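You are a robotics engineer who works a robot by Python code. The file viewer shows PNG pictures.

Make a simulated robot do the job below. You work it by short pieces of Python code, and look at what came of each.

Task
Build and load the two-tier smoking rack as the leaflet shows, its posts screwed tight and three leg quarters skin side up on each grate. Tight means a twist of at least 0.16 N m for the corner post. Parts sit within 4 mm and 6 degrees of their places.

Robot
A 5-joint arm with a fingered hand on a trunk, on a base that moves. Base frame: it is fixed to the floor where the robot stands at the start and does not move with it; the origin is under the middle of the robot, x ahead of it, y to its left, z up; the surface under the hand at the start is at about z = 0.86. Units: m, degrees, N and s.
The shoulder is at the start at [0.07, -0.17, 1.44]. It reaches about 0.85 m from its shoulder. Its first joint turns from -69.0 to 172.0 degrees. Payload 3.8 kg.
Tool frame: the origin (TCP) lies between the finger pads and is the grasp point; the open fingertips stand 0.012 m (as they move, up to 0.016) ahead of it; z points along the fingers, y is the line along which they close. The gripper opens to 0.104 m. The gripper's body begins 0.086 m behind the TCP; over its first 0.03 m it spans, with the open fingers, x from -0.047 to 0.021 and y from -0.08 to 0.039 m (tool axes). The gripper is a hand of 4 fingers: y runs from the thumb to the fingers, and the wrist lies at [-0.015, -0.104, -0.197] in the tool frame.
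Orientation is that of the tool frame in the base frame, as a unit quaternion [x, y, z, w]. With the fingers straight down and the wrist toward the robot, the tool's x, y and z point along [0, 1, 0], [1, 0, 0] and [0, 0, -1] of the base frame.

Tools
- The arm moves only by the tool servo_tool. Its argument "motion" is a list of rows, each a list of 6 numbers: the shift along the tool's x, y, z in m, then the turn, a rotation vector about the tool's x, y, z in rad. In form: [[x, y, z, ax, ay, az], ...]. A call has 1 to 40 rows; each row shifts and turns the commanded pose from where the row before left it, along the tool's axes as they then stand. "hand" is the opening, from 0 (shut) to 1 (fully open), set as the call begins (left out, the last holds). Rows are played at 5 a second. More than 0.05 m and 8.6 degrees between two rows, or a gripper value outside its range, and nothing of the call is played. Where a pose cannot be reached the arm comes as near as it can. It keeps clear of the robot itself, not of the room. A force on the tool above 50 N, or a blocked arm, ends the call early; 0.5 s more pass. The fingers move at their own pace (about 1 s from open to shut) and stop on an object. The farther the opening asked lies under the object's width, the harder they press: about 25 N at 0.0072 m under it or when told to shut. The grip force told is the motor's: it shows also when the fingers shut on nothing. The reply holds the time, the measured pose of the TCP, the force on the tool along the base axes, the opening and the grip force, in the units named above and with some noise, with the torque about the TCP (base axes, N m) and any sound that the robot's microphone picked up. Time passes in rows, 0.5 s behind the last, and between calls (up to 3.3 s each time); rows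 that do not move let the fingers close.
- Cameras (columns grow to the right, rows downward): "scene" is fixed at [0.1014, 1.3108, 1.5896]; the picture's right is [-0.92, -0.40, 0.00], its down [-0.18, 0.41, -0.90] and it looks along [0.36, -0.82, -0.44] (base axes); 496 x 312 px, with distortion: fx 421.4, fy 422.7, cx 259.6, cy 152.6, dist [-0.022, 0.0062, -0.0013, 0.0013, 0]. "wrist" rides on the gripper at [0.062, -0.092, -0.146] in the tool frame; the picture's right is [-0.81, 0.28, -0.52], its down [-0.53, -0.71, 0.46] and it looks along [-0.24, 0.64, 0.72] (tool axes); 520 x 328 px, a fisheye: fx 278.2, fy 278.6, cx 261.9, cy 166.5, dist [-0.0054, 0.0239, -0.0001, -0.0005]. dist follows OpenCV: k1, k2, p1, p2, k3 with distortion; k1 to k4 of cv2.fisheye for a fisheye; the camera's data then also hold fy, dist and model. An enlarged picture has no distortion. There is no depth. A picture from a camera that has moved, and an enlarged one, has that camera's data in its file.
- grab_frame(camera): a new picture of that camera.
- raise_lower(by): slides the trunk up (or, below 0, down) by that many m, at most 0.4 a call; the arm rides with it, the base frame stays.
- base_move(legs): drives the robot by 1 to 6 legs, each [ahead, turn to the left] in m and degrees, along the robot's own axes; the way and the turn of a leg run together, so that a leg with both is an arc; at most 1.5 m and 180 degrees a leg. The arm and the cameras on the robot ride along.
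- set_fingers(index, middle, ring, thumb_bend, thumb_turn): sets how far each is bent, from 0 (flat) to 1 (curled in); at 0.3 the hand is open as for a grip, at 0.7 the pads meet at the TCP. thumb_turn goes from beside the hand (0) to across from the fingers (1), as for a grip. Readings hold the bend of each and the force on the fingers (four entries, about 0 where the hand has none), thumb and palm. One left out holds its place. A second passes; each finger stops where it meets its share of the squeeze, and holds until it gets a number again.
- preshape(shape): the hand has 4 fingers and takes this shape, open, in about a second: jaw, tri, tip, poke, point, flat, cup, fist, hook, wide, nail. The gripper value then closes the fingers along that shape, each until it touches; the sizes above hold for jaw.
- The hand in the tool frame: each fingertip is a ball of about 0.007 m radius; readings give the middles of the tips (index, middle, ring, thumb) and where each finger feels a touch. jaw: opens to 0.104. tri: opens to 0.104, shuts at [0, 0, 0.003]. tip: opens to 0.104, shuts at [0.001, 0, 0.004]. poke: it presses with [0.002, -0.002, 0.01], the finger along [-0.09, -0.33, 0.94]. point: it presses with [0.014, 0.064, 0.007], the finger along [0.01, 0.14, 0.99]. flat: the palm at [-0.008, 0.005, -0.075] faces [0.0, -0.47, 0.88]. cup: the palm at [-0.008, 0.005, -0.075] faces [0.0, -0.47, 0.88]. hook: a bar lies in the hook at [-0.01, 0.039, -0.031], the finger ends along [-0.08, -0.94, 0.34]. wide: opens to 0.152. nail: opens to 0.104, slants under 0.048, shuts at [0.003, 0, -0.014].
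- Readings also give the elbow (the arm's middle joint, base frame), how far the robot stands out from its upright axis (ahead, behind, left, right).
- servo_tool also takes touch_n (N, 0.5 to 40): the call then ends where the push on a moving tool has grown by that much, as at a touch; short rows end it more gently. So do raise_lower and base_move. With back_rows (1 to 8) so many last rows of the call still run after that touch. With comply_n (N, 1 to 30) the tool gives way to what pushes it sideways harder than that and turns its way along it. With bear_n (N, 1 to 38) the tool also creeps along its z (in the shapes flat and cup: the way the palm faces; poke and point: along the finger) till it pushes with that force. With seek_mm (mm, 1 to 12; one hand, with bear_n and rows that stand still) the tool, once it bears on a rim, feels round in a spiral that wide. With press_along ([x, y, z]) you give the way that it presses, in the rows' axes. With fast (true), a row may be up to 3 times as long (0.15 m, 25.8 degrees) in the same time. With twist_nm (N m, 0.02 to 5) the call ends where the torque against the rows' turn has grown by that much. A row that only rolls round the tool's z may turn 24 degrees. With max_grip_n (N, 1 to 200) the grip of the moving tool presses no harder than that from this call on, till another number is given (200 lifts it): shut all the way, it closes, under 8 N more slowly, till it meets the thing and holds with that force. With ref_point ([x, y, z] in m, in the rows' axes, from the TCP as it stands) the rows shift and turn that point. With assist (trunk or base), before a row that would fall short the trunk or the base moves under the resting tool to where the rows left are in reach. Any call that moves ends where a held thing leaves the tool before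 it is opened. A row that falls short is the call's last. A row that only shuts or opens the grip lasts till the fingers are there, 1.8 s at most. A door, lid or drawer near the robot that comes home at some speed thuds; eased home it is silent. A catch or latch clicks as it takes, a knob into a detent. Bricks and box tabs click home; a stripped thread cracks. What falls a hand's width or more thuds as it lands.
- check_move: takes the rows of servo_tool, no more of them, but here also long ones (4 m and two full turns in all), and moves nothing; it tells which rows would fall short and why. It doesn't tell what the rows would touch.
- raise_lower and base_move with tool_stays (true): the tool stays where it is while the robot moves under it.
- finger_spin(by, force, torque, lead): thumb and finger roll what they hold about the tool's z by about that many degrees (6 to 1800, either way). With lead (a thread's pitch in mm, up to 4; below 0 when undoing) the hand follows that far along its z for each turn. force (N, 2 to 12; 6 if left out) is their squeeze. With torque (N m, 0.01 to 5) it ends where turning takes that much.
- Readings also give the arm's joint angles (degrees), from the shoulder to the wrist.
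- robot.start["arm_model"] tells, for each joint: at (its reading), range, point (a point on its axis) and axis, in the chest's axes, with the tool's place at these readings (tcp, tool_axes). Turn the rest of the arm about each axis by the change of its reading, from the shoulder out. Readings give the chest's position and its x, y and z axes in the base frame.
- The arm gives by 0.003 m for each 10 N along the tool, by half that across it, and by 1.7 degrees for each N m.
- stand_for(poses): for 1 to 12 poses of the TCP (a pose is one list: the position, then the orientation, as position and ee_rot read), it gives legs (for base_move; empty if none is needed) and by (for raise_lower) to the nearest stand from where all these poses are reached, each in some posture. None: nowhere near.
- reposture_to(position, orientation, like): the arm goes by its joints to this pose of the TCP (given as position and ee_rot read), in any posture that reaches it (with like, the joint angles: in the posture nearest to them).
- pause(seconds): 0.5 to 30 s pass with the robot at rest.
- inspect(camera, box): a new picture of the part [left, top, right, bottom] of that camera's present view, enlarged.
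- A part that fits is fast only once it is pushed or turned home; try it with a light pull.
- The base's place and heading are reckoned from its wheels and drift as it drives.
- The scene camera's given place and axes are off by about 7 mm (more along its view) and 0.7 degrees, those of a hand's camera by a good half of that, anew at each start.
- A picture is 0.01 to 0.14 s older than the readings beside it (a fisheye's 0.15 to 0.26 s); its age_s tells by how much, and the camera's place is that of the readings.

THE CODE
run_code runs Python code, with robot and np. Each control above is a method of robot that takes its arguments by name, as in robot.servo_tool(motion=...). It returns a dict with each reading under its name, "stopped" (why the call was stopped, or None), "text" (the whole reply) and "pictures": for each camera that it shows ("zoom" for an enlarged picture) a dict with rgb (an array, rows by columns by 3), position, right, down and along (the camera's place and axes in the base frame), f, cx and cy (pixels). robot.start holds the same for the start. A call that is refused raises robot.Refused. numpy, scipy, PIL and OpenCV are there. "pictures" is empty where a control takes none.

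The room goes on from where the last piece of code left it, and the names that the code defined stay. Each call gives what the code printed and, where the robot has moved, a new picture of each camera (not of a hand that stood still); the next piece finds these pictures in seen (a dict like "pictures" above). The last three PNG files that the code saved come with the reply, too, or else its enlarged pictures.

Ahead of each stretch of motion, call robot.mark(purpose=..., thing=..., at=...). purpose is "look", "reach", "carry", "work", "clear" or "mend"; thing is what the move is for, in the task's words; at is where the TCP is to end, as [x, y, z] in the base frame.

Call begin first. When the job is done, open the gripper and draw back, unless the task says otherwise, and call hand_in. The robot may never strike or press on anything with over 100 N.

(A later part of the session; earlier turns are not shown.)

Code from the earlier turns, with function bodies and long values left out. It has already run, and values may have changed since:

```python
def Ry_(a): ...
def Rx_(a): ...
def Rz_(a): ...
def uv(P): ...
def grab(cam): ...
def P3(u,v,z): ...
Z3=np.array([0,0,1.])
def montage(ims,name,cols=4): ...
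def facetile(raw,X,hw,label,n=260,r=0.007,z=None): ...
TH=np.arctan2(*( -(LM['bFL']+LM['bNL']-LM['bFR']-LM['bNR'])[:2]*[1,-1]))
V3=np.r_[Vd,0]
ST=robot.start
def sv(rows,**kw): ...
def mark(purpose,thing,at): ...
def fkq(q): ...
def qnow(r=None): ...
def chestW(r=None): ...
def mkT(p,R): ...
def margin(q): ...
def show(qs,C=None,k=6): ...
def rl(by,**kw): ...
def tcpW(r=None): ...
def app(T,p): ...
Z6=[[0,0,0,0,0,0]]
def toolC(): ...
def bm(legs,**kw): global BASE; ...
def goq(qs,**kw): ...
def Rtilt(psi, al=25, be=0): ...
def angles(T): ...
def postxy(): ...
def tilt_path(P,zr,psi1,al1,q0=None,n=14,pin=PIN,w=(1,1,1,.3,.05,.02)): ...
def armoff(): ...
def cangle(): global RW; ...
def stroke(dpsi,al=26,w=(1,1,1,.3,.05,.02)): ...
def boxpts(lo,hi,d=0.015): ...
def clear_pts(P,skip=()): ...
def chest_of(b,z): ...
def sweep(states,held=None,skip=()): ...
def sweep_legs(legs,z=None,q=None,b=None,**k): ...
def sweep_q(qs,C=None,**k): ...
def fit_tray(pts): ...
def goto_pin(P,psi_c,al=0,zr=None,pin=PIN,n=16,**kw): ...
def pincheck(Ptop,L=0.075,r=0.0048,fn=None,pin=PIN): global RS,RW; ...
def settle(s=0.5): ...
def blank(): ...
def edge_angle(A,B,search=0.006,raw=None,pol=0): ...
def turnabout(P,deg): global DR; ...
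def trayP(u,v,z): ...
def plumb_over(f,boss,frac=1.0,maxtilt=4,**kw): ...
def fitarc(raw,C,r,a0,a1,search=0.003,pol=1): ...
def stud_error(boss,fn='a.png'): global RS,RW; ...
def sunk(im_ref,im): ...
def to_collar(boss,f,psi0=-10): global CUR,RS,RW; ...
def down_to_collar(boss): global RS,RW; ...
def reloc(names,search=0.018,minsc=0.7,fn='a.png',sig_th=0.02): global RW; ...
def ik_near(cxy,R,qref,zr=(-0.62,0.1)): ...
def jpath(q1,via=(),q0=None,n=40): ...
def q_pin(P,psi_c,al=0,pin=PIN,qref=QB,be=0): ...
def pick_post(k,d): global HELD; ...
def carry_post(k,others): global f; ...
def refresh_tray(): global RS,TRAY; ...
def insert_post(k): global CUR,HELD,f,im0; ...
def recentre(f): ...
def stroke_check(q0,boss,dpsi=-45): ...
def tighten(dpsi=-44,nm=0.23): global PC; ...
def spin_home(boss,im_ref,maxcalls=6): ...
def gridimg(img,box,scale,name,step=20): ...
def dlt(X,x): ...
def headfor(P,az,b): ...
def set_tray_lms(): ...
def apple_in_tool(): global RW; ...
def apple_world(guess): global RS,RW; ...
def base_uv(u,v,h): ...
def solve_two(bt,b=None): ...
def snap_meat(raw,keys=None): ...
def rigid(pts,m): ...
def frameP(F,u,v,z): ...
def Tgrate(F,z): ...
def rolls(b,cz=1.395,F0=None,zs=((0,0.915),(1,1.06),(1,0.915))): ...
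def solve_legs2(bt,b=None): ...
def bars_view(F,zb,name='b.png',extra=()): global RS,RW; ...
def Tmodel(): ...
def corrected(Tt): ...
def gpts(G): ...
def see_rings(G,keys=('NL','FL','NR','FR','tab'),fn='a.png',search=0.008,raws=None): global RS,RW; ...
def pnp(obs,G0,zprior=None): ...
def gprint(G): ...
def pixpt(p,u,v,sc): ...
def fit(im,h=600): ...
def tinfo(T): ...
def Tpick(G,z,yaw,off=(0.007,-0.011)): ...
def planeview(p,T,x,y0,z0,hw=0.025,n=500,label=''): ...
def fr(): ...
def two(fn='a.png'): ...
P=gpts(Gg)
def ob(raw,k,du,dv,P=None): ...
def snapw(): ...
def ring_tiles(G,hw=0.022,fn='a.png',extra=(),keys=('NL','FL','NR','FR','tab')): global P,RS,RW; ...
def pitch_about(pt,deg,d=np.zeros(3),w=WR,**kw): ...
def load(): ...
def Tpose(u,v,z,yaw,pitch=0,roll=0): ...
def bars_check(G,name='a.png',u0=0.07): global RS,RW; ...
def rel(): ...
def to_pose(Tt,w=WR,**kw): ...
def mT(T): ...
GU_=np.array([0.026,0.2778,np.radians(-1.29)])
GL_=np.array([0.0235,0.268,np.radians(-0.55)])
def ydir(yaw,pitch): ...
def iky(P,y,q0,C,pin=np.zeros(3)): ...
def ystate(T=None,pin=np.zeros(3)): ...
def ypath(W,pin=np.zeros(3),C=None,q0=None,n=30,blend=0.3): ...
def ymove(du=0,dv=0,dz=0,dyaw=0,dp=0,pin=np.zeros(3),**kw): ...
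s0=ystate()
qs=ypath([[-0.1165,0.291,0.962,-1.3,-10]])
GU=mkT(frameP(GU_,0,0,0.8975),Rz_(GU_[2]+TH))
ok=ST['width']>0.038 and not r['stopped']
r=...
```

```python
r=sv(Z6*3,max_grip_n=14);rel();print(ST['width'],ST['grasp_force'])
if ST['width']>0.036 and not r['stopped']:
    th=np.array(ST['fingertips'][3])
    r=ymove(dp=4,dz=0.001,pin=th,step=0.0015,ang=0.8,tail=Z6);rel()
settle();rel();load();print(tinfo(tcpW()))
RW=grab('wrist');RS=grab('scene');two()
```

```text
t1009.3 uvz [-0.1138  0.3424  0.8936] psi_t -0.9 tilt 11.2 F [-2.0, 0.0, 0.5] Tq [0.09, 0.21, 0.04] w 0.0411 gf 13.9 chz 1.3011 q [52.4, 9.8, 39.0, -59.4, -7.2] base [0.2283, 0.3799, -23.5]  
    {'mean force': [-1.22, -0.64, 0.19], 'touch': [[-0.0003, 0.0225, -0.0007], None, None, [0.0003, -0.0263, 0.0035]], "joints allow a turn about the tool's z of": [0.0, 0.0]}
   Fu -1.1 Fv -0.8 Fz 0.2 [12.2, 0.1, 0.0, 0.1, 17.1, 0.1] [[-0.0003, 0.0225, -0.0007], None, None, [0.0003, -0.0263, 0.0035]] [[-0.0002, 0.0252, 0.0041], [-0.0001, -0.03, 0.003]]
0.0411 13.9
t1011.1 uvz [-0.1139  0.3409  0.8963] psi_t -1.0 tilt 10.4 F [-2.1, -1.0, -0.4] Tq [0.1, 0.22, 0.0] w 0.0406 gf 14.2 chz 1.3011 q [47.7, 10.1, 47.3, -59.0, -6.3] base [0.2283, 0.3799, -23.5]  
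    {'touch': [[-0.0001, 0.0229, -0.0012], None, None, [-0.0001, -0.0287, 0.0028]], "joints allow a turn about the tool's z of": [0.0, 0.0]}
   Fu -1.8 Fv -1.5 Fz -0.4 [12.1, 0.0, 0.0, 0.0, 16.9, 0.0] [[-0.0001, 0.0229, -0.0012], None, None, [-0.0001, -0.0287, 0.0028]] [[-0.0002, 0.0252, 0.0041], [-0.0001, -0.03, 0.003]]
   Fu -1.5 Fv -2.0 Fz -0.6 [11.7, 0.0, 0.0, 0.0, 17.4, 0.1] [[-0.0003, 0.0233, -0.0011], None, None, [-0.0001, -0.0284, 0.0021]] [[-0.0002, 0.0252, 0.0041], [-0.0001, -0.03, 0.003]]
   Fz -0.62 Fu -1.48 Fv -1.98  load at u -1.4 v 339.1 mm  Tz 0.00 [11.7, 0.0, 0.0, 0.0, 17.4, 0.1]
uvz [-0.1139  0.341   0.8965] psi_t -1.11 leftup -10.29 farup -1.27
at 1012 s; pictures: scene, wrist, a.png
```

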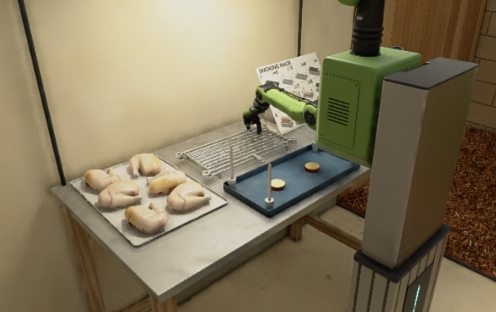

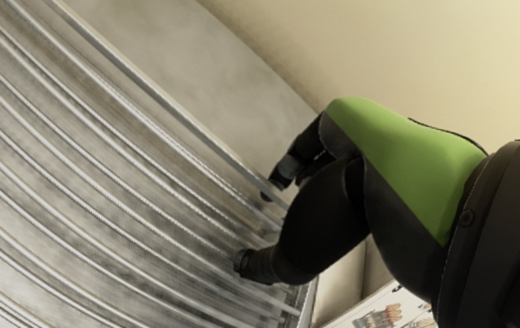

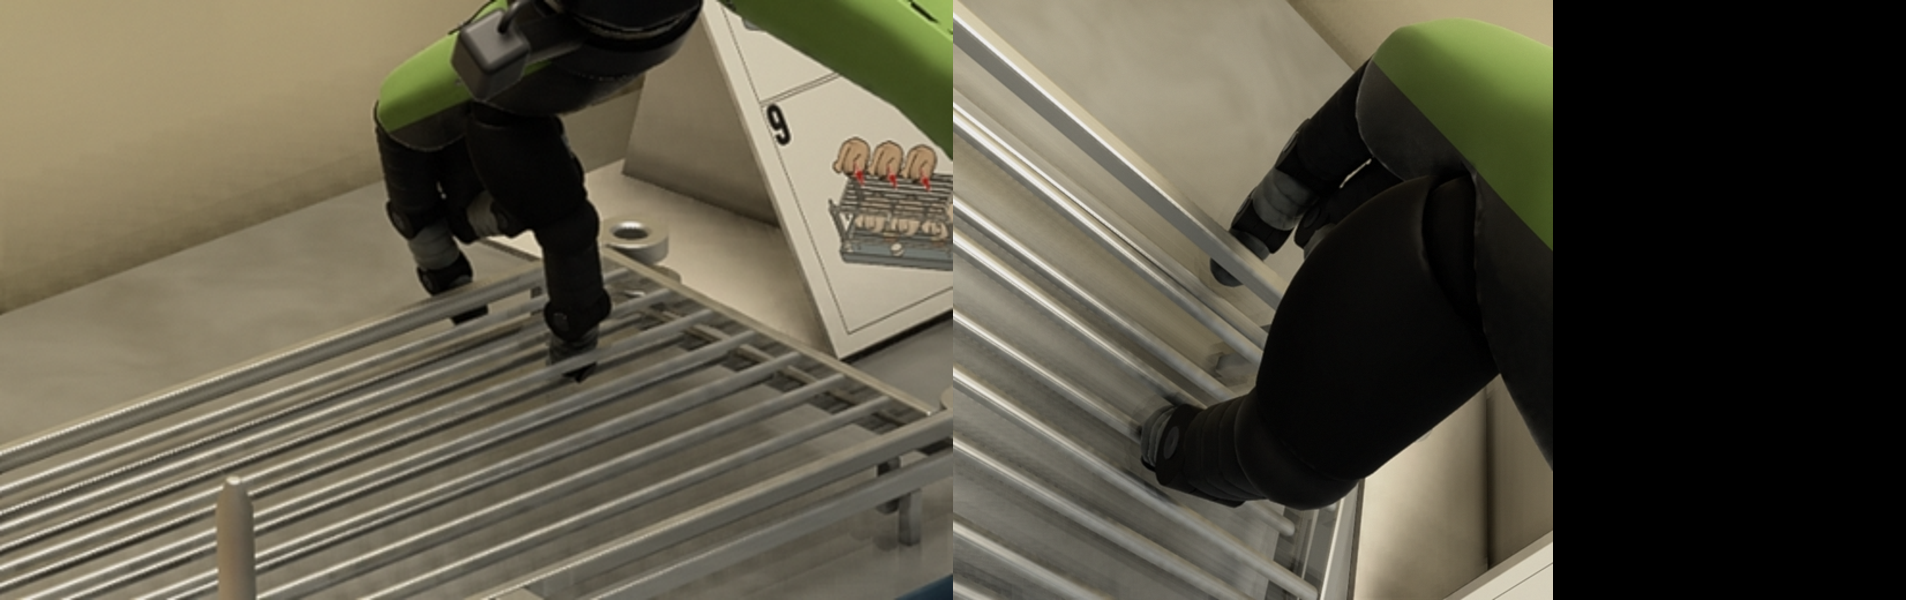

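```python
th=np.array(ST['fingertips'][3])
r=ymove(dp=1.5,dz=0.003,pin=th,step=0.0015,ang=0.8);rel()
r=sv(Z6*3,max_grip_n=20);rel();print(ST['width'],ST['grasp_force'])
settle();rel();load();print(tinfo(tcpW()))
RW=grab('wrist');RS=grab('scene');two()
```

```text
t1013.0 uvz [-0.1139  0.3422  0.8989] psi_t -1.1 tilt 10.5 F [-2.6, 0.5, -3.5] Tq [0.05, 0.1, 0.0] w 0.0383 gf 13.6 chz 1.3012 q [46.3, 10.1, 50.1, -58.8, -5.8] base [0.2283, 0.3799, -23.5]  
    {'touch': [[-0.0008, 0.022, -0.0017], None, None, [-0.0006, -0.0279, 0.0007]], "joints allow a turn about the tool's z of": [0.0, 0.0]}
   Fu -0.7 Fv -2.6 Fz -3.5 [11.4, 0.0, 0.0, 0.0, 13.8, 0.0] [[-0.0008, 0.022, -0.0017], None, None, [-0.0006, -0.0279, 0.0007]] [[-0.0002, 0.024, 0.003], [0.0017, -0.0296, 0.0032]]
t1014.1 uvz [-0.1138  0.3431  0.8989] psi_t -1.0 tilt 10.6 F [-0.1, 1.4, -5.7] Tq [-0.08, -0.1, 0.11] w 0.0333 gf 20.1 chz 1.3002 q [46.0, 10.1, 50.4, -58.4, -5.8] base [0.2284, 0.3799, -23.5]  
    {'mean force': [-0.97, 0.8, -4.97], 'touch': [[0.0012, 0.0235, -0.012], None, None, [0.0007, -0.0246, -0.0164]], "joints allow a turn about the tool's z of": [0.0, 0.0]}
   Fu 0.3 Fv -1.2 Fz -5.0 [20.0, 0.1, 0.1, 0.0, 21.0, 0.0] [[0.0012, 0.0235, -0.012], None, None, [0.0007, -0.0246, -0.0164]] [[0.0002, 0.0182, 0.0019], [-0.0001, -0.0206, 0.0009]]
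0.0333 20.1
   Fu 1.1 Fv -0.8 Fz -5.5 [20.1, 0.1, 0.0, 0.0, 21.0, 0.0] [[0.0011, 0.0242, -0.0122], None, None, [0.0003, -0.0248, -0.0158]] [[0.0002, 0.0182, 0.0019], [-0.0001, -0.0206, 0.0009]]
   Fz -5.52 Fu 1.09 Fv -0.78  load at u 4.7 v -24.2 mm  Tz 0.14 [20.1, 0.1, 0.0, 0.0, 21.0, 0.0]
uvz [-0.1137  0.3431  0.8988] psi_t -0.93 leftup -10.58 farup 0.70
at 1015 s; pictures: scene, wrist, a.png
```

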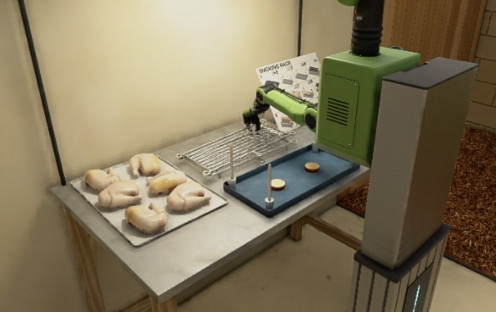

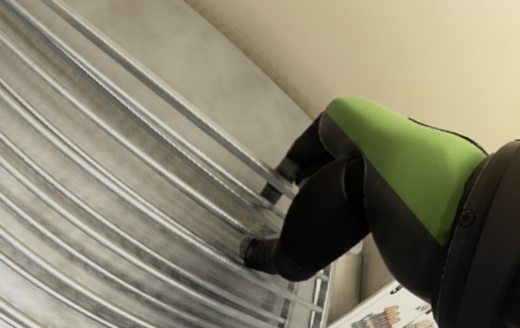

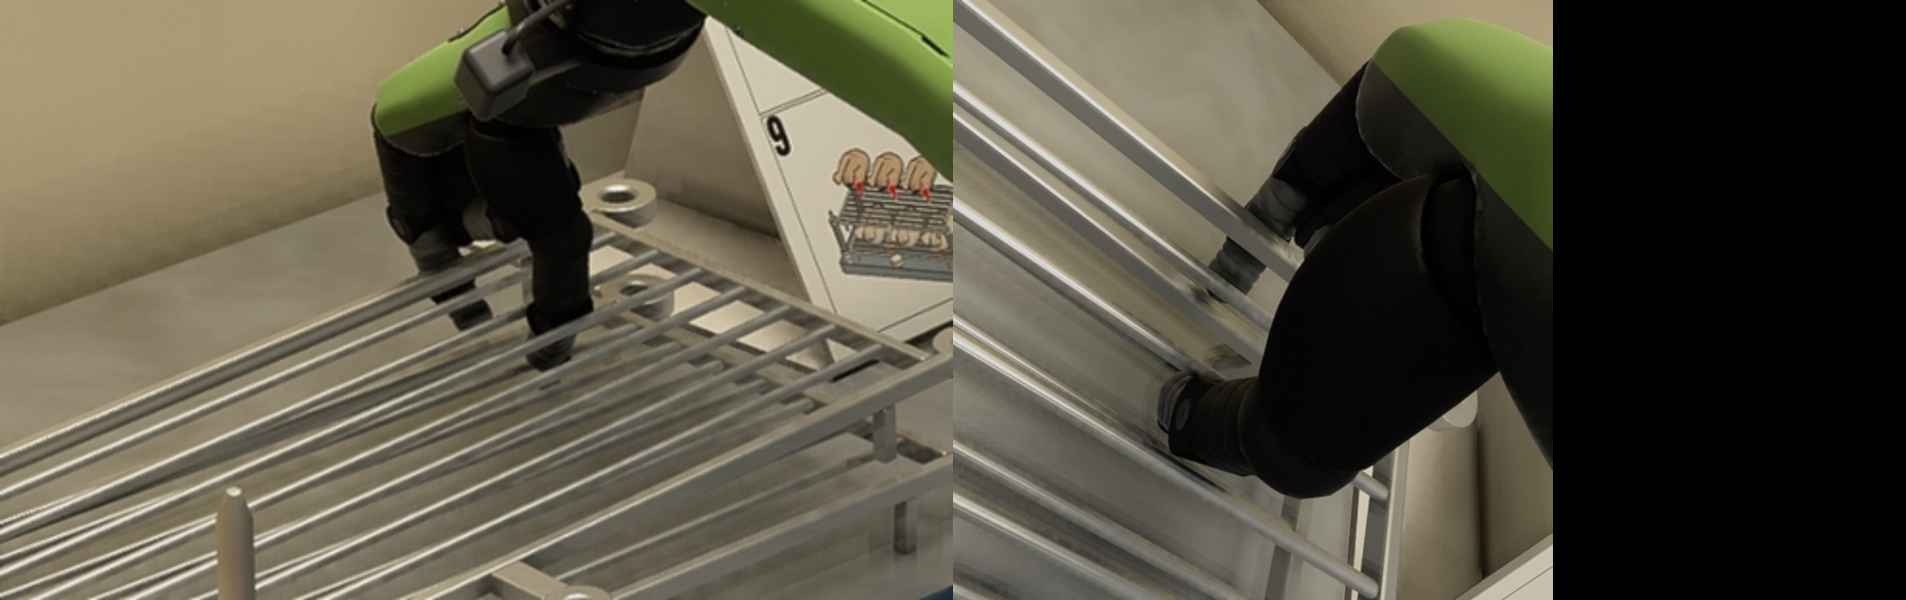

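```python
def Gpose(u,v,z,yaw,left=0,far=0):
    R=Rz_(np.radians(yaw)+TH)@Rx_(np.radians(left))@Ry_(-np.radians(far));return mkT(P3(u,v,z),R)
Gg=Gpose(0.026,0.277,0.9105,-1.3,-3.4,0);gprint(Gg)
ring_tiles(Gg,fn='a.png');PU=dict(P);RSu=RS
GL=mkT(frameP(GL_,0,0,0.8895),Rz_(GL_[2]+TH))
ring_tiles(GL,fn='c.png');PL=dict(P)
ims=[]
for k,(u,v) in dict(NL=(0.166,-0.088),NR=(-0.166,-0.088),FR=(-0.166,0.088)).items():
    im,_=facetile(RS,app(GL,[v,u,0.003]),0.035,k,n=400,r=0);ims.append(im)
montage(ims,'b.png',cols=3)
```

```text
centre [0.026  0.277  0.9105] yaw -1.30 left up -3.40 far up 0.00
at 1015 s; pictures: a.png, c.png, b.png
```

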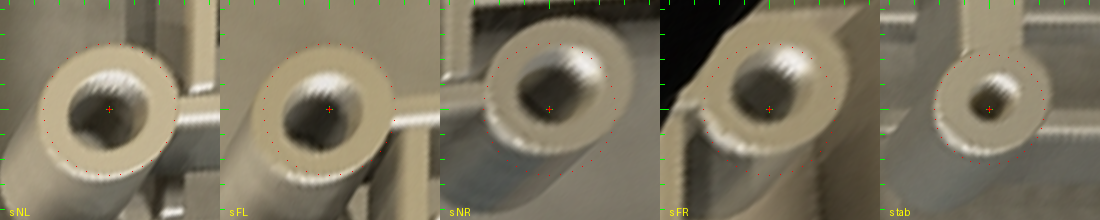

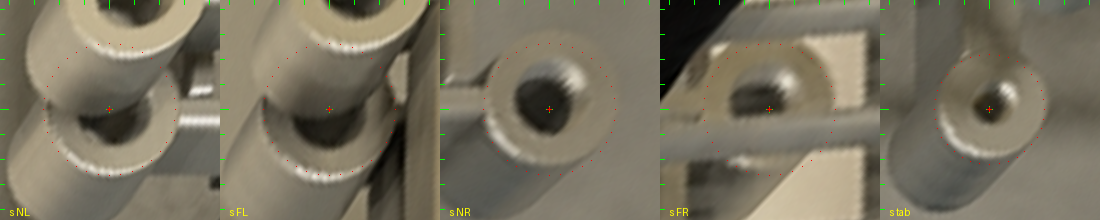

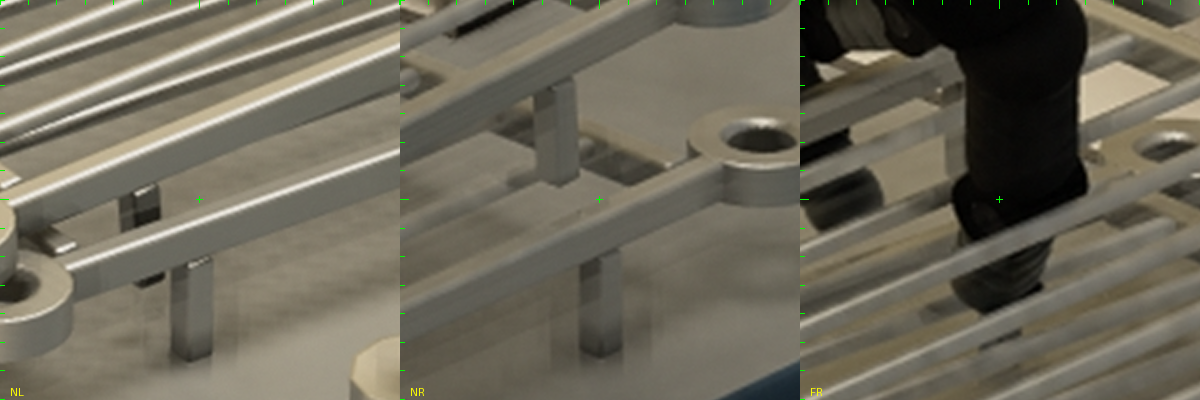

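```python
GL_=np.array([0.0235,0.2688,np.radians(-0.35)]);GL=mkT(frameP(GL_,0,0,0.8895),Rz_(GL_[2]+TH))
obs=[ob(RSu,k,*d,P=PU) for k,d in dict(NL=(0.3,0),FL=(1.5,-0.5),NR=(-2.1,4.9),FR=(-1.5,5.1),tab=(-0.9,2.1)).items()]
G3=pnp(obs,Gg,zprior=([0,0.215,0],0.8975,0.0003))
def feet(G): return {k:np.round(1e3*app(np.linalg.inv(GL),app(G,[v,u,-0.0265])),1) for k,(u,v) in dict(NL=(0.166,-0.088),NR=(-0.166,-0.088),FR=(-0.166,0.088)).items()}
print(feet(G3))
dv=-(feet(G3)['NR'][0]+88)*1e-3;print(dv)
mark('mend','grate',toolC()[:3,3]+dv*V3)
r=ymove(dv=dv*1.0,dyaw=np.degrees(dv/0.38)*0.7,step=0.0015,tail=Z6*2,touch_n=6);rel();settle();load()
RS=grab('scene');ims=[]
for k,(u,v) in dict(NL=(0.166,-0.088),NR=(-0.166,-0.088),FR=(-0.166,0.088)).items():
    im,_=facetile(RS,app(GL,[v,u,0.003]),0.035,k,n=400,r=0);ims.append(im)
montage(ims,'b.png',cols=3)
```

```text
centre [0.0266 0.2783 0.9111] yaw -0.99 left up -3.63 far up -0.02
   rms mm 0.09 sd mm [0.3 0.6 0.3]
{'NL': array([-76.7, 168.2, -15.3]), 'NR': array([ -80.4, -163.1,    5.7]), 'FR': array([  95.6, -165.1,    5.6])}
-0.007599999999999995
t1016.5 uvz [-0.1128  0.3369  0.8997] psi_t -1.6 tilt 10.4 F [2.4, -2.0, -4.6] Tq [-0.07, -0.07, 0.08] w 0.0337 gf 20.0 chz 1.3002 q [44.5, 10.2, 53.5, -60.1, -5.0] base [0.2284, 0.3799, -23.5]  
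    {'mean force': [2.25, -2.29, -4.05], 'touch': [[0.0012, 0.0238, -0.0122], None, None, [0.0, -0.0237, -0.0123]], "joints allow a turn about the tool's z of": [0.0, 0.0]}
   Fu -1.1 Fv 3.0 Fz -4.0 [22.2, 0.1, 0.1, 0.0, 26.1, 0.0] [[0.0012, 0.0238, -0.0122], None, None, [0.0, -0.0237, -0.0123]] [[0.0002, 0.0182, 0.0019], [-0.0002, -0.0203, 0.0013]]
   Fz -4.26 Fu -0.99 Fv 2.89  load at u 7.0 v -29.2 mm  Tz 0.07 [22.0, 0.0, 0.0, 0.0, 26.2, 0.1]
at 1017 s; pictures: scene, wrist, b.png
```

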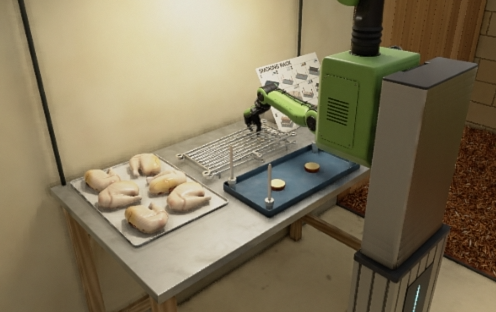

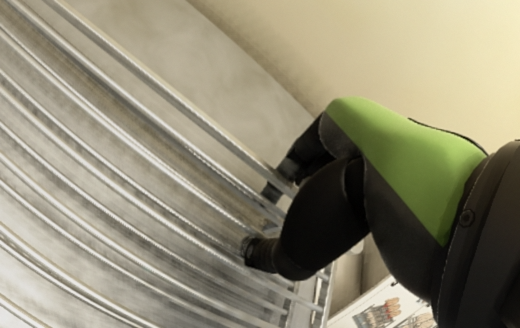

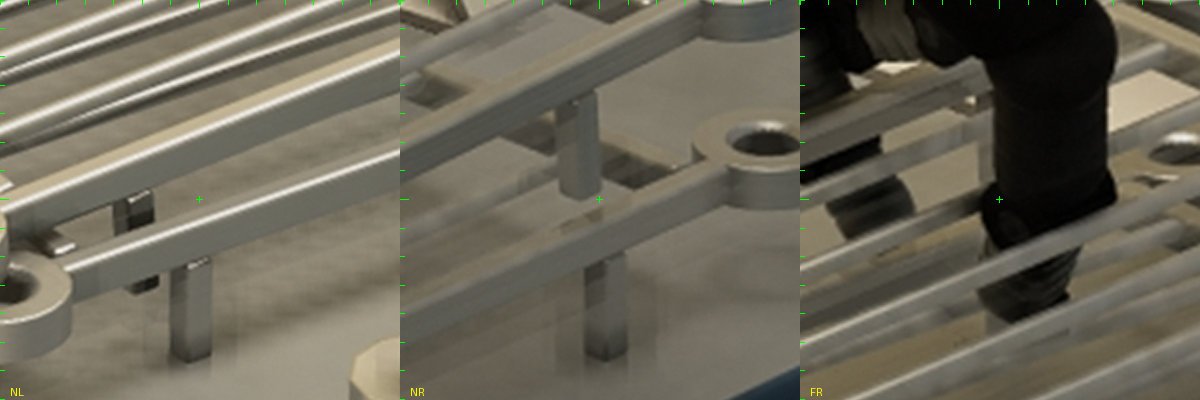

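```python
Gg=Gpose(0.0275,0.2755,0.911,-1.7,-3.6,0)
ring_tiles(Gg,fn='a.png');PU=dict(P);RSu=RS
ring_tiles(GL,fn='c.png');PL=dict(P)
rel()
```

```text
Fu -1.0 Fv 2.9 Fz -4.3 [22.0, 0.0, 0.0, 0.0, 26.2, 0.1] [[0.0008, 0.0239, -0.0123], None, None, [-0.0003, -0.0233, -0.0118]] [[0.0002, 0.0182, 0.0019], [-0.0002, -0.0203, 0.0013]]
at 1017 s; pictures: a.png, c.png
```

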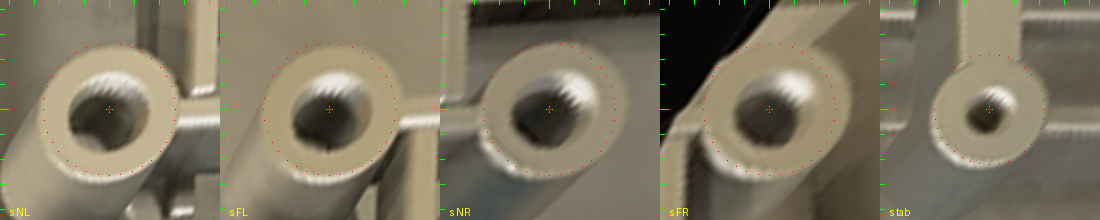

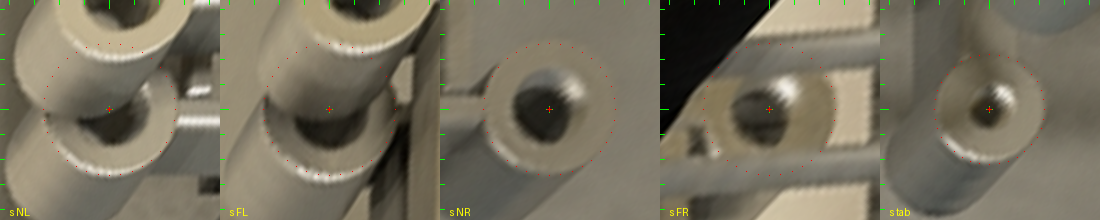

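```python
r=goq(ypath([ystate()+[0,0,0.002,0,0],ystate()+[0,-0.002,0.002,-0.25,0]],n=10),step=0.001,tail=Z6*2,touch_n=6);rel();settle();load()
Gg=Gpose(0.0275,0.274,0.912,-2.0,-3.85,0)
ring_tiles(Gg,fn='a.png');PU=dict(P);RSu=RS
ring_tiles(GL,fn='c.png');PL=dict(P)
ims=[]
for k,(u,v) in dict(NL=(0.166,-0.088),NR=(-0.166,-0.088),FR=(-0.166,0.088)).items():
    im,_=facetile(RS,app(GL,[v,u,0.003]),0.035,k,n=400,r=0);ims.append(im)
montage(ims,'b.png',cols=3)
```

```text
t1018.8 uvz [-0.1132  0.3337  0.9012] psi_t -1.8 tilt 10.3 F [-0.6, 0.2, -6.1] Tq [-0.06, -0.09, 0.08] w 0.0328 gf 19.4 chz 1.3002 q [44.0, 10.3, 54.8, -61.0, -4.7] base [0.2283, 0.3799, -23.5]  
    {'mean force': [-0.12, -0.81, -5.38], 'touch': [[0.001, 0.0236, -0.0123], None, None, [-0.0001, -0.0245, -0.0155]], "joints allow a turn about the tool's z of": [0.0, 0.0]}
   Fu -0.8 Fv 0.2 Fz -5.4 [21.2, 0.1, 0.1, 0.0, 21.6, 0.0] [[0.001, 0.0236, -0.0123], None, None, [-0.0001, -0.0245, -0.0155]] [[0.0002, 0.0182, 0.0019], [-0.0002, -0.0213, 0.0009]]
   Fz -5.39 Fu -0.29 Fv 0.14  load at u 2.1 v -17.4 mm  Tz 0.12 [21.3, 0.0, 0.0, 0.1, 21.6, 0.1]
at 1019 s; pictures: scene, wrist, a.png, c.png, b.png
```

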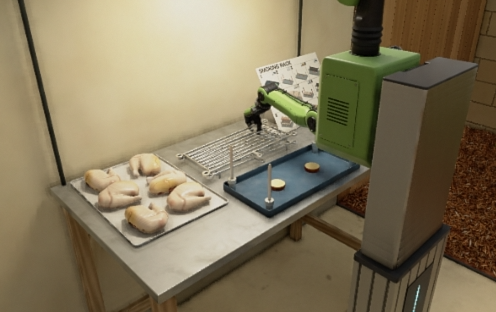

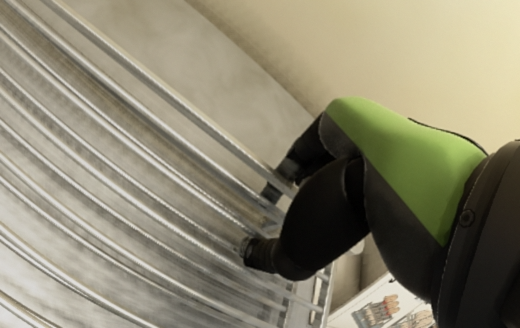

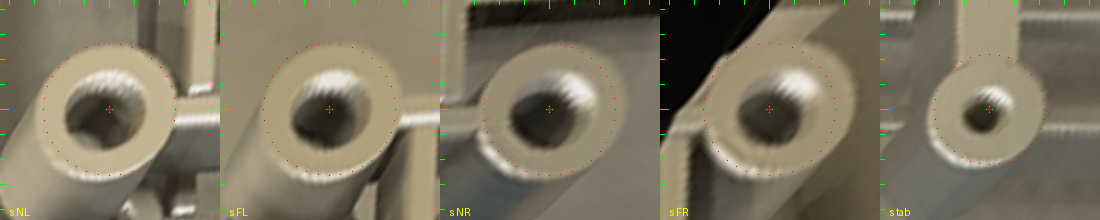

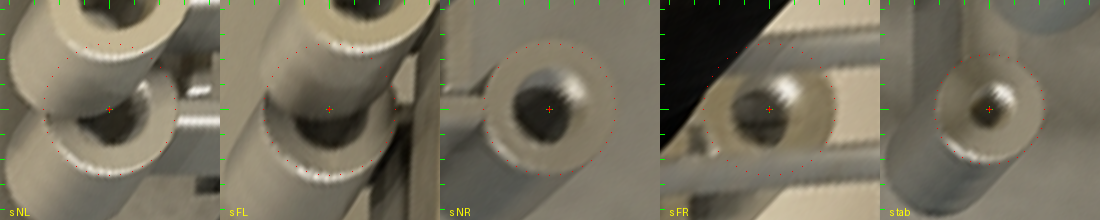

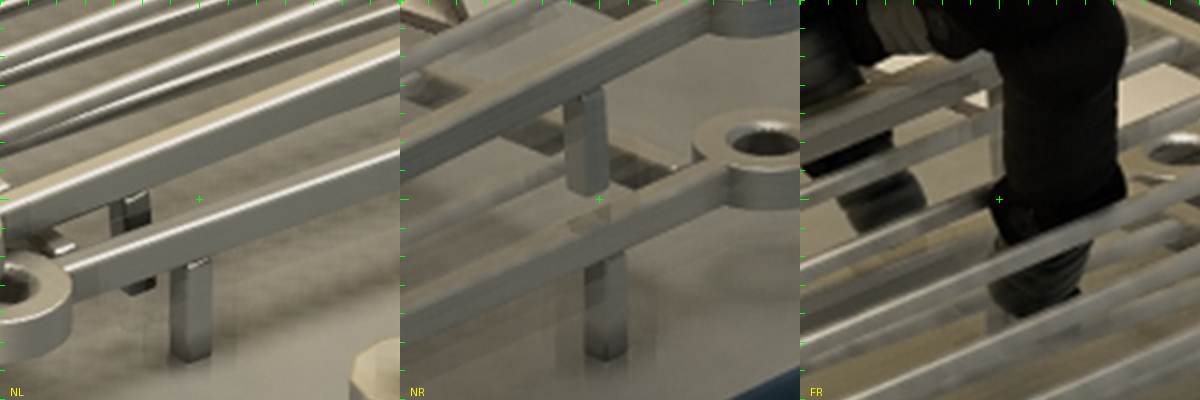

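```python
r=ymove(dz=-0.002,dv=-0.0004,step=0.001,max_grip_n=8,tail=Z6*2);rel()
r=sv(Z6*6,max_grip_n=3);rel();load()
RS=grab('scene');ims=[]
for k,(u,v) in dict(NL=(0.166,-0.088),NR=(-0.166,-0.088),FR=(-0.166,0.088)).items():
    im,_=facetile(RS,app(GL,[v,u,0.003]),0.035,k,n=400,r=0);ims.append(im)
montage(ims,'b.png',cols=3)
```

```text
t1020.8 uvz [-0.114   0.3337  0.9003] psi_t -1.9 tilt 10.3 F [0.0, -0.6, -4.7] Tq [-0.09, -0.12, -0.03] w 0.0314 gf 8.5 chz 1.3002 q [43.8, 10.4, 54.9, -60.9, -4.5] base [0.2283, 0.3799, -23.5]  
    {'mean force': [-0.17, 0.54, -4.53], 'touch': [[0.0008, 0.0229, -0.0115], None, None, [0.0001, -0.0258, -0.0138]], "joints allow a turn about the tool's z of": [0.0, 0.0]}
   Fu 0.4 Fv -0.4 Fz -4.5 [9.6, 0.0, 0.0, 0.0, 8.4, 0.0] [[0.0008, 0.0229, -0.0115], None, None, [0.0001, -0.0258, -0.0138]] [[0.0018, 0.0201, 0.0029], [0.0011, -0.0237, 0.0037]]
t1022.4 uvz [-0.1139  0.3334  0.9005] psi_t -1.8 tilt 10.2 F [0.4, -0.3, -3.5] Tq [0.03, 0.01, 0.0] w 0.0339 gf 3.4 chz 1.3002 q [43.8, 10.3, 54.8, -61.0, -4.5] base [0.2283, 0.3799, -23.5]  
    {'mean force': [-0.48, -0.03, -3.06], 'touch': [[0.0014, 0.0231, -0.0002], None, None, [0.0, -0.0261, -0.0136]], "joints allow a turn about the tool's z of": [0.0, 0.0]}
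   Fu -0.2 Fv -0.4 Fz -3.1 [5.3, 0.0, 0.0, 0.1, 3.2, 0.0] [[0.0014, 0.0231, -0.0002], None, None, [0.0, -0.0261, -0.0136]] [[0.0003, 0.0211, 0.0047], [-0.0004, -0.0254, 0.0025]]
   Fz -3.06 Fu -0.23 Fv -0.42  load at u -7.5 v 7.1 mm  Tz 0.00 [5.3, 0.0, 0.0, 0.1, 3.2, 0.0]
at 1022 s; pictures: scene, wrist, b.png
```

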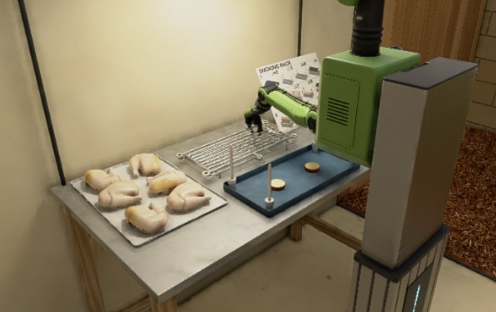

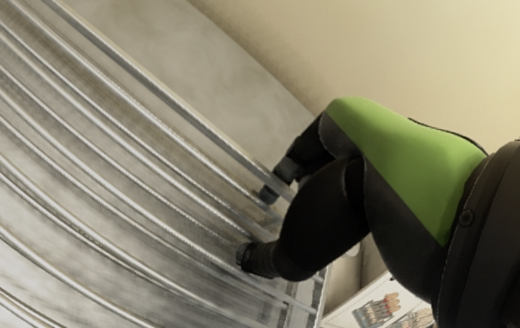

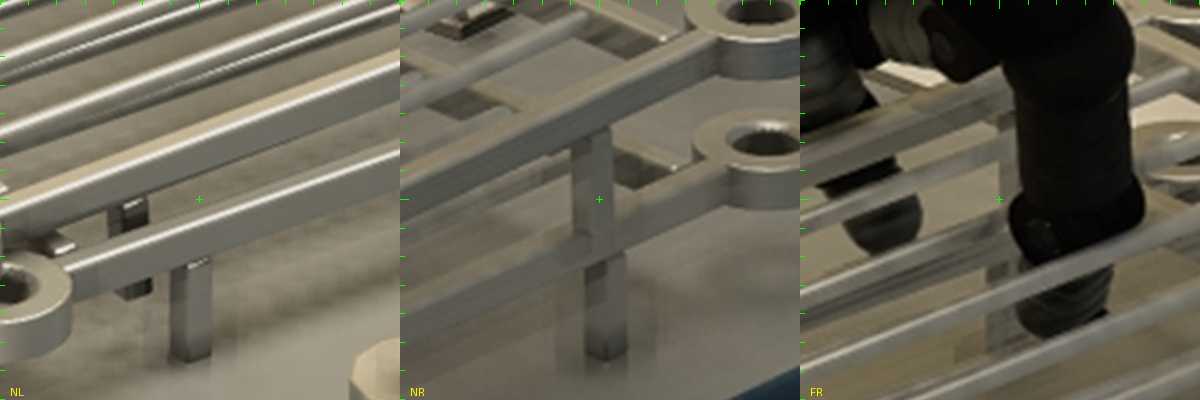

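```python
mark('clear','grate',toolC()[:3,3]+0.03*Z3)
r=sv(Z6*2,max_grip_n=1);rel()
r=ymove(dz=0.009,step=0.002,touch_n=4);rel();load() if 'mean force' in ST else None
RS=grab('scene');ims=[]
for k,(u,v) in dict(NR=(-0.166,-0.088),FR=(-0.166,0.088)).items():
    im,_=facetile(RS,app(GL,[v,u,0.003]),0.035,k,n=400,r=0);ims.append(im)
montage(ims,'b.png',cols=3)
```

```text
t1023.3 uvz [-0.1139  0.3335  0.9007] psi_t -1.9 tilt 10.2 F [0.1, 0.9, -2.1] Tq [-0.01, -0.05, -0.01] w 0.0352 gf 1.5 chz 1.3002 q [43.8, 10.3, 54.9, -61.0, -4.5] base [0.2283, 0.3799, -23.5]  
    {'mean force': [-0.42, -0.21, -2.62], 'touch': [[0.0016, 0.0239, -0.0007], None, None, [0.0006, -0.0257, -0.0105]], "joints allow a turn about the tool's z of": [0.0, 0.0]}
   Fu -0.4 Fv -0.3 Fz -2.6 [1.8, 0.0, 0.0, 0.0, 4.2, 0.1] [[0.0016, 0.0239, -0.0007], None, None, [0.0006, -0.0257, -0.0105]] [[0.0002, 0.0227, 0.0043], [-0.0009, -0.0275, 0.0029]]
t1024.9 uvz [-0.1132  0.3335  0.9068] psi_t -1.8 tilt 10.2 F [0.5, -0.6, -4.9] Tq [-0.02, 0.01, -0.02] w 0.037 gf 1.6 chz 1.3002 q [44.0, 10.4, 56.2, -62.6, -4.6] base [0.2283, 0.3799, -23.5]  
    {'touch': [[0.0006, 0.023, -0.0008], None, None, [0.0001, -0.0261, -0.004]], "joints allow a turn about the tool's z of": [0.0, 0.0]}
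   Fu -0.3 Fv 0.7 Fz -4.9 [3.9, 0.1, 0.0, 0.0, 3.3, 0.0] [[0.0006, 0.023, -0.0008], None, None, [0.0001, -0.0261, -0.004]] [[0.0, 0.0268, 0.004], [-0.0008, -0.03, 0.0048]]
at 1025 s; pictures: scene, wrist, b.png
```

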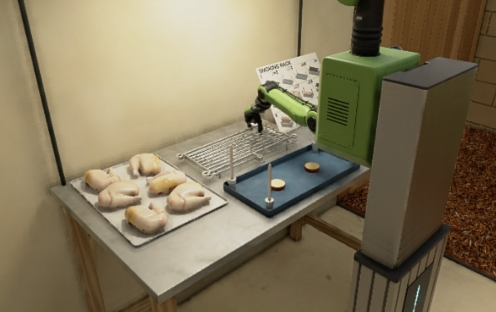

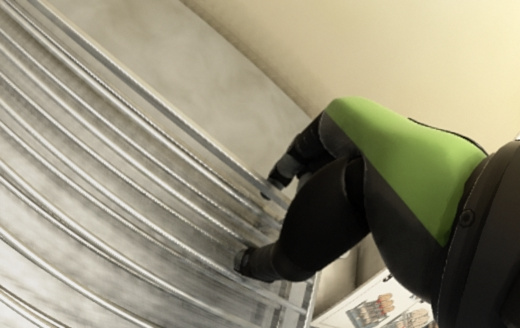

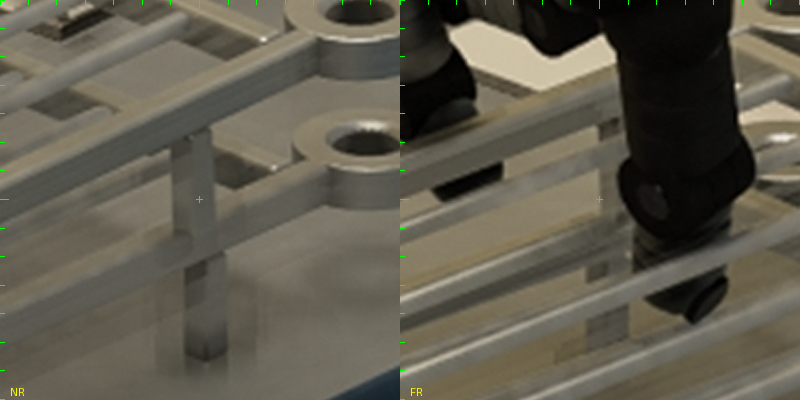

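```python
r=ymove(dz=0.002,step=0.002,hand=0.45,max_grip_n=10,tail=Z6*2);rel()
r=ymove(dz=0.02,step=0.004,touch_n=4);rel()
if r['stopped']: print('stopped')
settle()
Gg=Gpose(0.0275,0.274,0.9085,-1.95,-2.95,0)
ring_tiles(Gg,fn='a.png');PU=dict(P);RSu=RS
ims=[]
for k,(u,v) in dict(NL=(0.166,-0.088),NR=(-0.166,-0.088),FR=(-0.166,0.088)).items():
    im,_=facetile(RS,app(GL,[v,u,0.003]),0.035,k,n=400,r=0);ims.append(im)
montage(ims,'b.png',cols=3)
```

```text
t1026.4 uvz [-0.1125  0.3331  0.9116] psi_t -2.0 tilt 10.3 F [0.2, -0.2, -0.8] Tq [0.03, -0.01, 0.02] w 0.0471 gf 0.0 chz 1.3002 q [43.9, 10.4, 57.2, -63.4, -4.6] base [0.2283, 0.3799, -23.5]  
    {'mean force': [0.2, -0.16, -0.43], 'touch': [None, None, None, [-0.0001, -0.0402, -0.0017]], "joints allow a turn about the tool's z of": [0.0, 0.0]}
   Fu -0.1 Fv 0.2 Fz -0.4 [0.0, 0.1, 0.1, 0.0, 1.1, 0.1] [None, None, None, [-0.0001, -0.0402, -0.0017]] [[0.0004, 0.0312, 0.0051], [-0.0006, -0.0324, 0.0029]]
t1028.2 uvz [-0.1134  0.3324  0.932 ] psi_t -2.2 tilt 10.4 F [-0.1, -0.6, 0.3] Tq [-0.02, -0.01, 0.0] w 0.0477 gf 0.1 chz 1.3011 q [44.4, 10.6, 60.2, -67.0, -4.7] base [0.2283, 0.3799, -23.5]  
    {"joints allow a turn about the tool's z of": [0.0, 0.0]}
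   Fu -0.6 Fv 0.2 Fz 0.3 [0.0, 0.0, 0.0, 0.0, 0.1, 0.1] None [[-0.0002, 0.0292, 0.0042], [0.0002, -0.0312, 0.003]]
at 1029 s; pictures: scene, wrist, a.png, b.png
```

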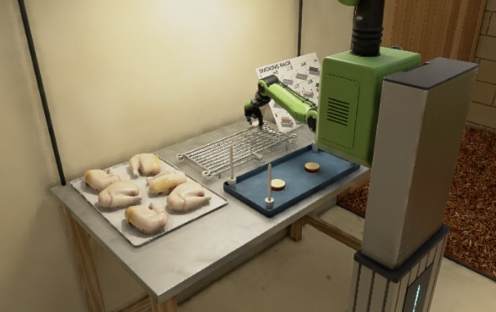

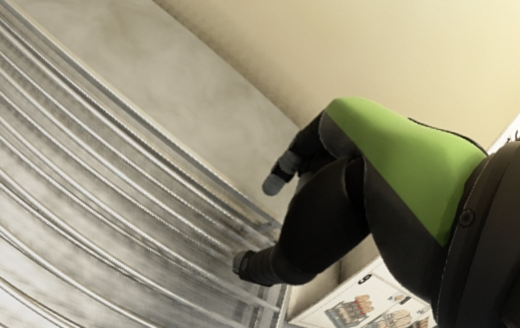

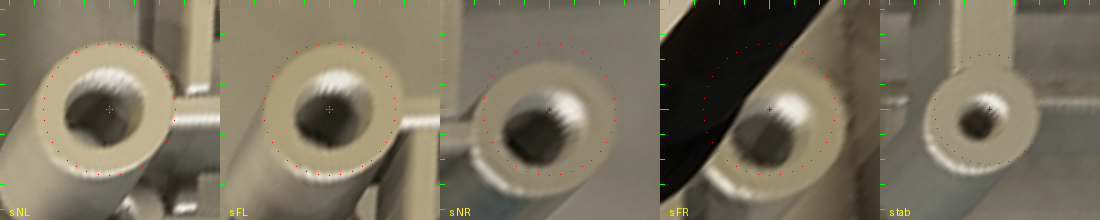

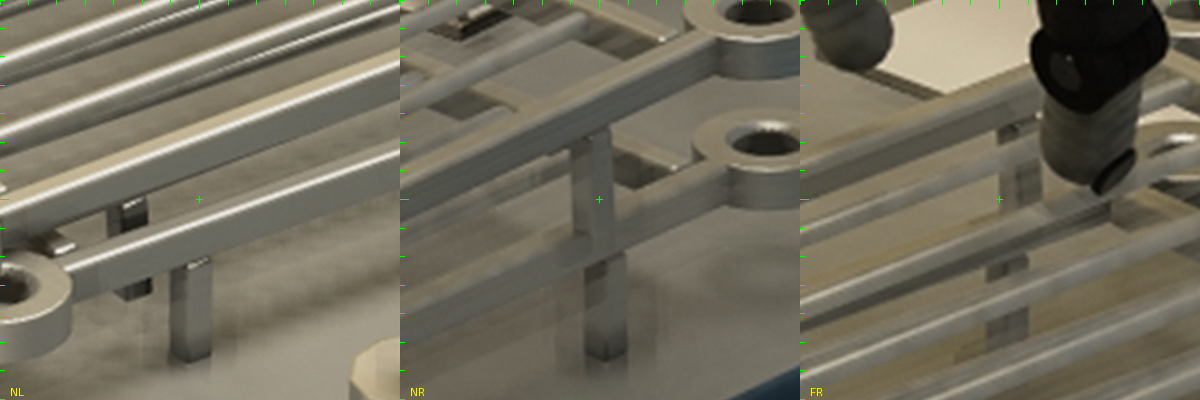

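```python
obs=[ob(RSu,k,*d,P=PU) for k,d in dict(NL=(0.8,0.3),FL=(-0.7,0),NR=(1.2,-3.7),FR=(-0.5,-3.7),tab=(1.5,-2)).items()]
G3=pnp(obs,Gg,zprior=([0,0.215,0],0.8975,0.0003))
c=np.r_[uv(G3[:2,3]),G3[2,3]];yw=np.degrees(np.arctan2(G3[1,0],G3[0,0])-TH)
mark('reach','grate',P3(c[0],c[1],0.901))
off=np.r_[uv(tcpW()[:2,3])-uv(Tmodel()[:2,3]),tcpW()[2,3]-Tmodel()[2,3],0,0]
qs=ypath([np.array([c[0]-0.03,c[1]+0.01,0.936,yw,0.8])-off,np.array([c[0],c[1],0.924,yw,0.8])-off]);show(qs,k=3)
r=goq(qs,step=0.025,ang=4,max_grip_n=25,tail=Z6);settle()
im=bars_check(G3,name='b.png');print(tinfo(toolC()));print(tinfo(tcpW()))
ring_tiles(G3,fn='a.png')
```

```text
centre [0.0277 0.2722 0.9085] yaw -2.46 left up -2.93 far up 0.02
   rms mm 0.04 sd mm [0.3 0.6 0.3]
  uvz [-0.1129  0.3324  0.9323] psi_t -2 tilt 10 [ 44.  11.  60. -67.  -5.]
  uvz [-0.0444  0.3014  0.9349] psi_t -2 tilt 4 [ 38.   6.  74. -75.   0.]
  uvz [0.0282 0.2721 0.9244] psi_t -2 tilt 4 [ 32.  -0.  83. -77.   5.]
t1030.7 uvz [0.0269 0.2724 0.9227] psi_t -2.3 tilt 3.4 F [-0.9, 0.0, -0.3] Tq [-0.01, 0.01, 0.0] w 0.0477 gf 0.1 chz 1.3011 q [31.6, -0.2, 82.8, -76.2, 5.1] base [0.2283, 0.3799, -23.5]  
    {"joints allow a turn about the tool's z of": [0.0, 0.0]}
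tips in grate frame (v,u,z) mm [array([28.9, -2.2, 10.6]), array([-31.5,  -2.1,  10.9])]
uvz [0.0259 0.2718 0.9229] psi_t -2.20 leftup 3.28 farup 0.88
uvz [0.0272 0.2727 0.923 ] psi_t -2.35 leftup 3.26 farup 1.04
at 1031 s; pictures: scene, wrist, b.png, a.png
```

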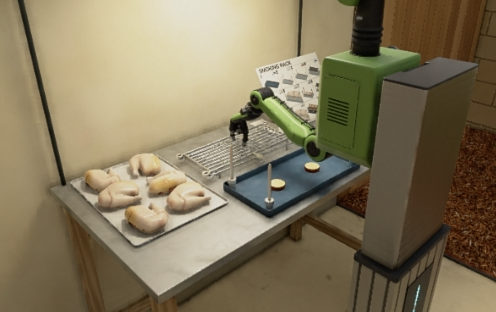

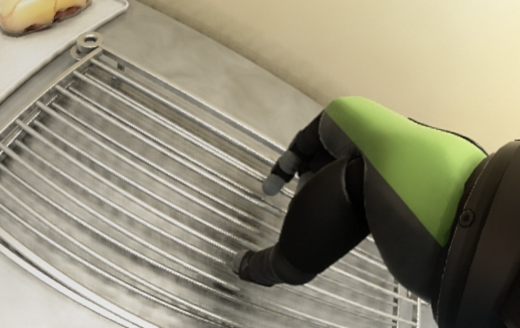

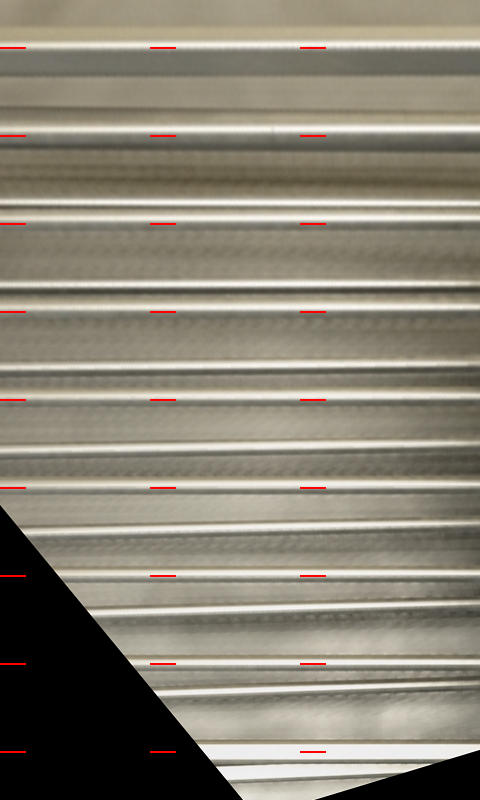

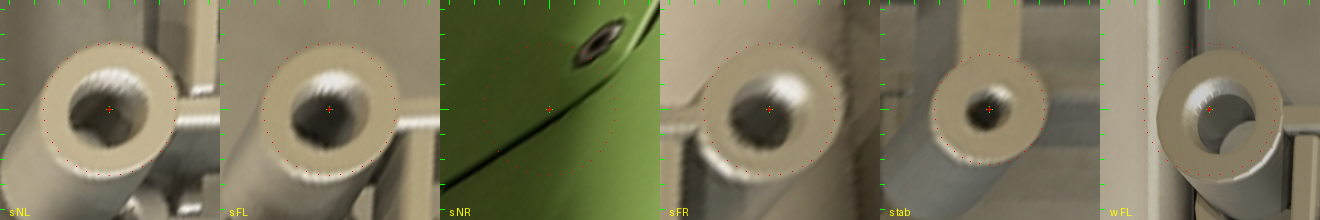

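```python
r=ymove(dv=0.0005,dz=-0.018,step=0.004,touch_n=5);rel()
if not r['stopped']:
    r=ymove(dz=-0.0045,step=0.0015,hand=0,max_grip_n=4,tail=Z6*3);rel()
settle();rel();print(tinfo(tcpW()),ST['width'])
RW=grab('wrist');RS=grab('scene');two()
```

```text
t1032.9 uvz [0.0279 0.2729 0.9058] psi_t -2.2 tilt 3.5 F [-0.1, 0.7, -0.3] Tq [0.01, 0.0, -0.01] w 0.0478 gf 0.1 chz 1.3011 q [30.7, -0.3, 80.8, -73.3, 5.0] base [0.2283, 0.3799, -23.5]  
    {'touch': [None, None, None, [0.0005, -0.0235, 0.0027]], "joints allow a turn about the tool's z of": [0.0, 0.0]}
   Fu 0.6 Fv -0.4 Fz -0.3 [0.2, 0.0, 0.0, 0.0, 0.4, 0.1] [None, None, None, [0.0005, -0.0235, 0.0027]] [[-0.0002, 0.0292, 0.0042], [-0.0001, -0.0317, 0.0029]]
t1035.4 uvz [0.0286 0.2719 0.9018] psi_t -2.2 tilt 3.6 F [-1.6, 0.2, -0.9] Tq [-0.03, 0.02, -0.02] w 0.0402 gf 4.1 chz 1.3011 q [30.6, -0.3, 79.9, -72.5, 5.0] base [0.2283, 0.3799, -23.5]  
    {'mean force': [-0.54, 0.04, -0.04], 'touch': [[0.001, 0.0232, -0.0026], None, None, [-0.0001, -0.0242, -0.0025]], "joints allow a turn about the tool's z of": [0.0, 0.0]}
   Fu -0.2 Fv -0.5 Fz -0.0 [3.0, 0.0, 0.1, 0.0, 4.3, 0.0] [[0.001, 0.0232, -0.0026], None, None, [-0.0001, -0.0242, -0.0025]] [[-0.0003, 0.0258, 0.0048], [0.0004, -0.0285, 0.003]]
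   Fu -0.7 Fv -1.5 Fz -0.0 [3.3, 0.1, 0.1, 0.0, 4.1, 0.1] [[0.0007, 0.0244, -0.0016], None, None, [-0.0001, -0.0237, -0.0033]] [[-0.0003, 0.0258, 0.0048], [0.0003, -0.0289, 0.003]]
uvz [0.0284 0.2719 0.9019] psi_t -2.19 leftup 3.41 farup 1.01 0.0402
at 1036 s; pictures: scene, wrist, a.png
```

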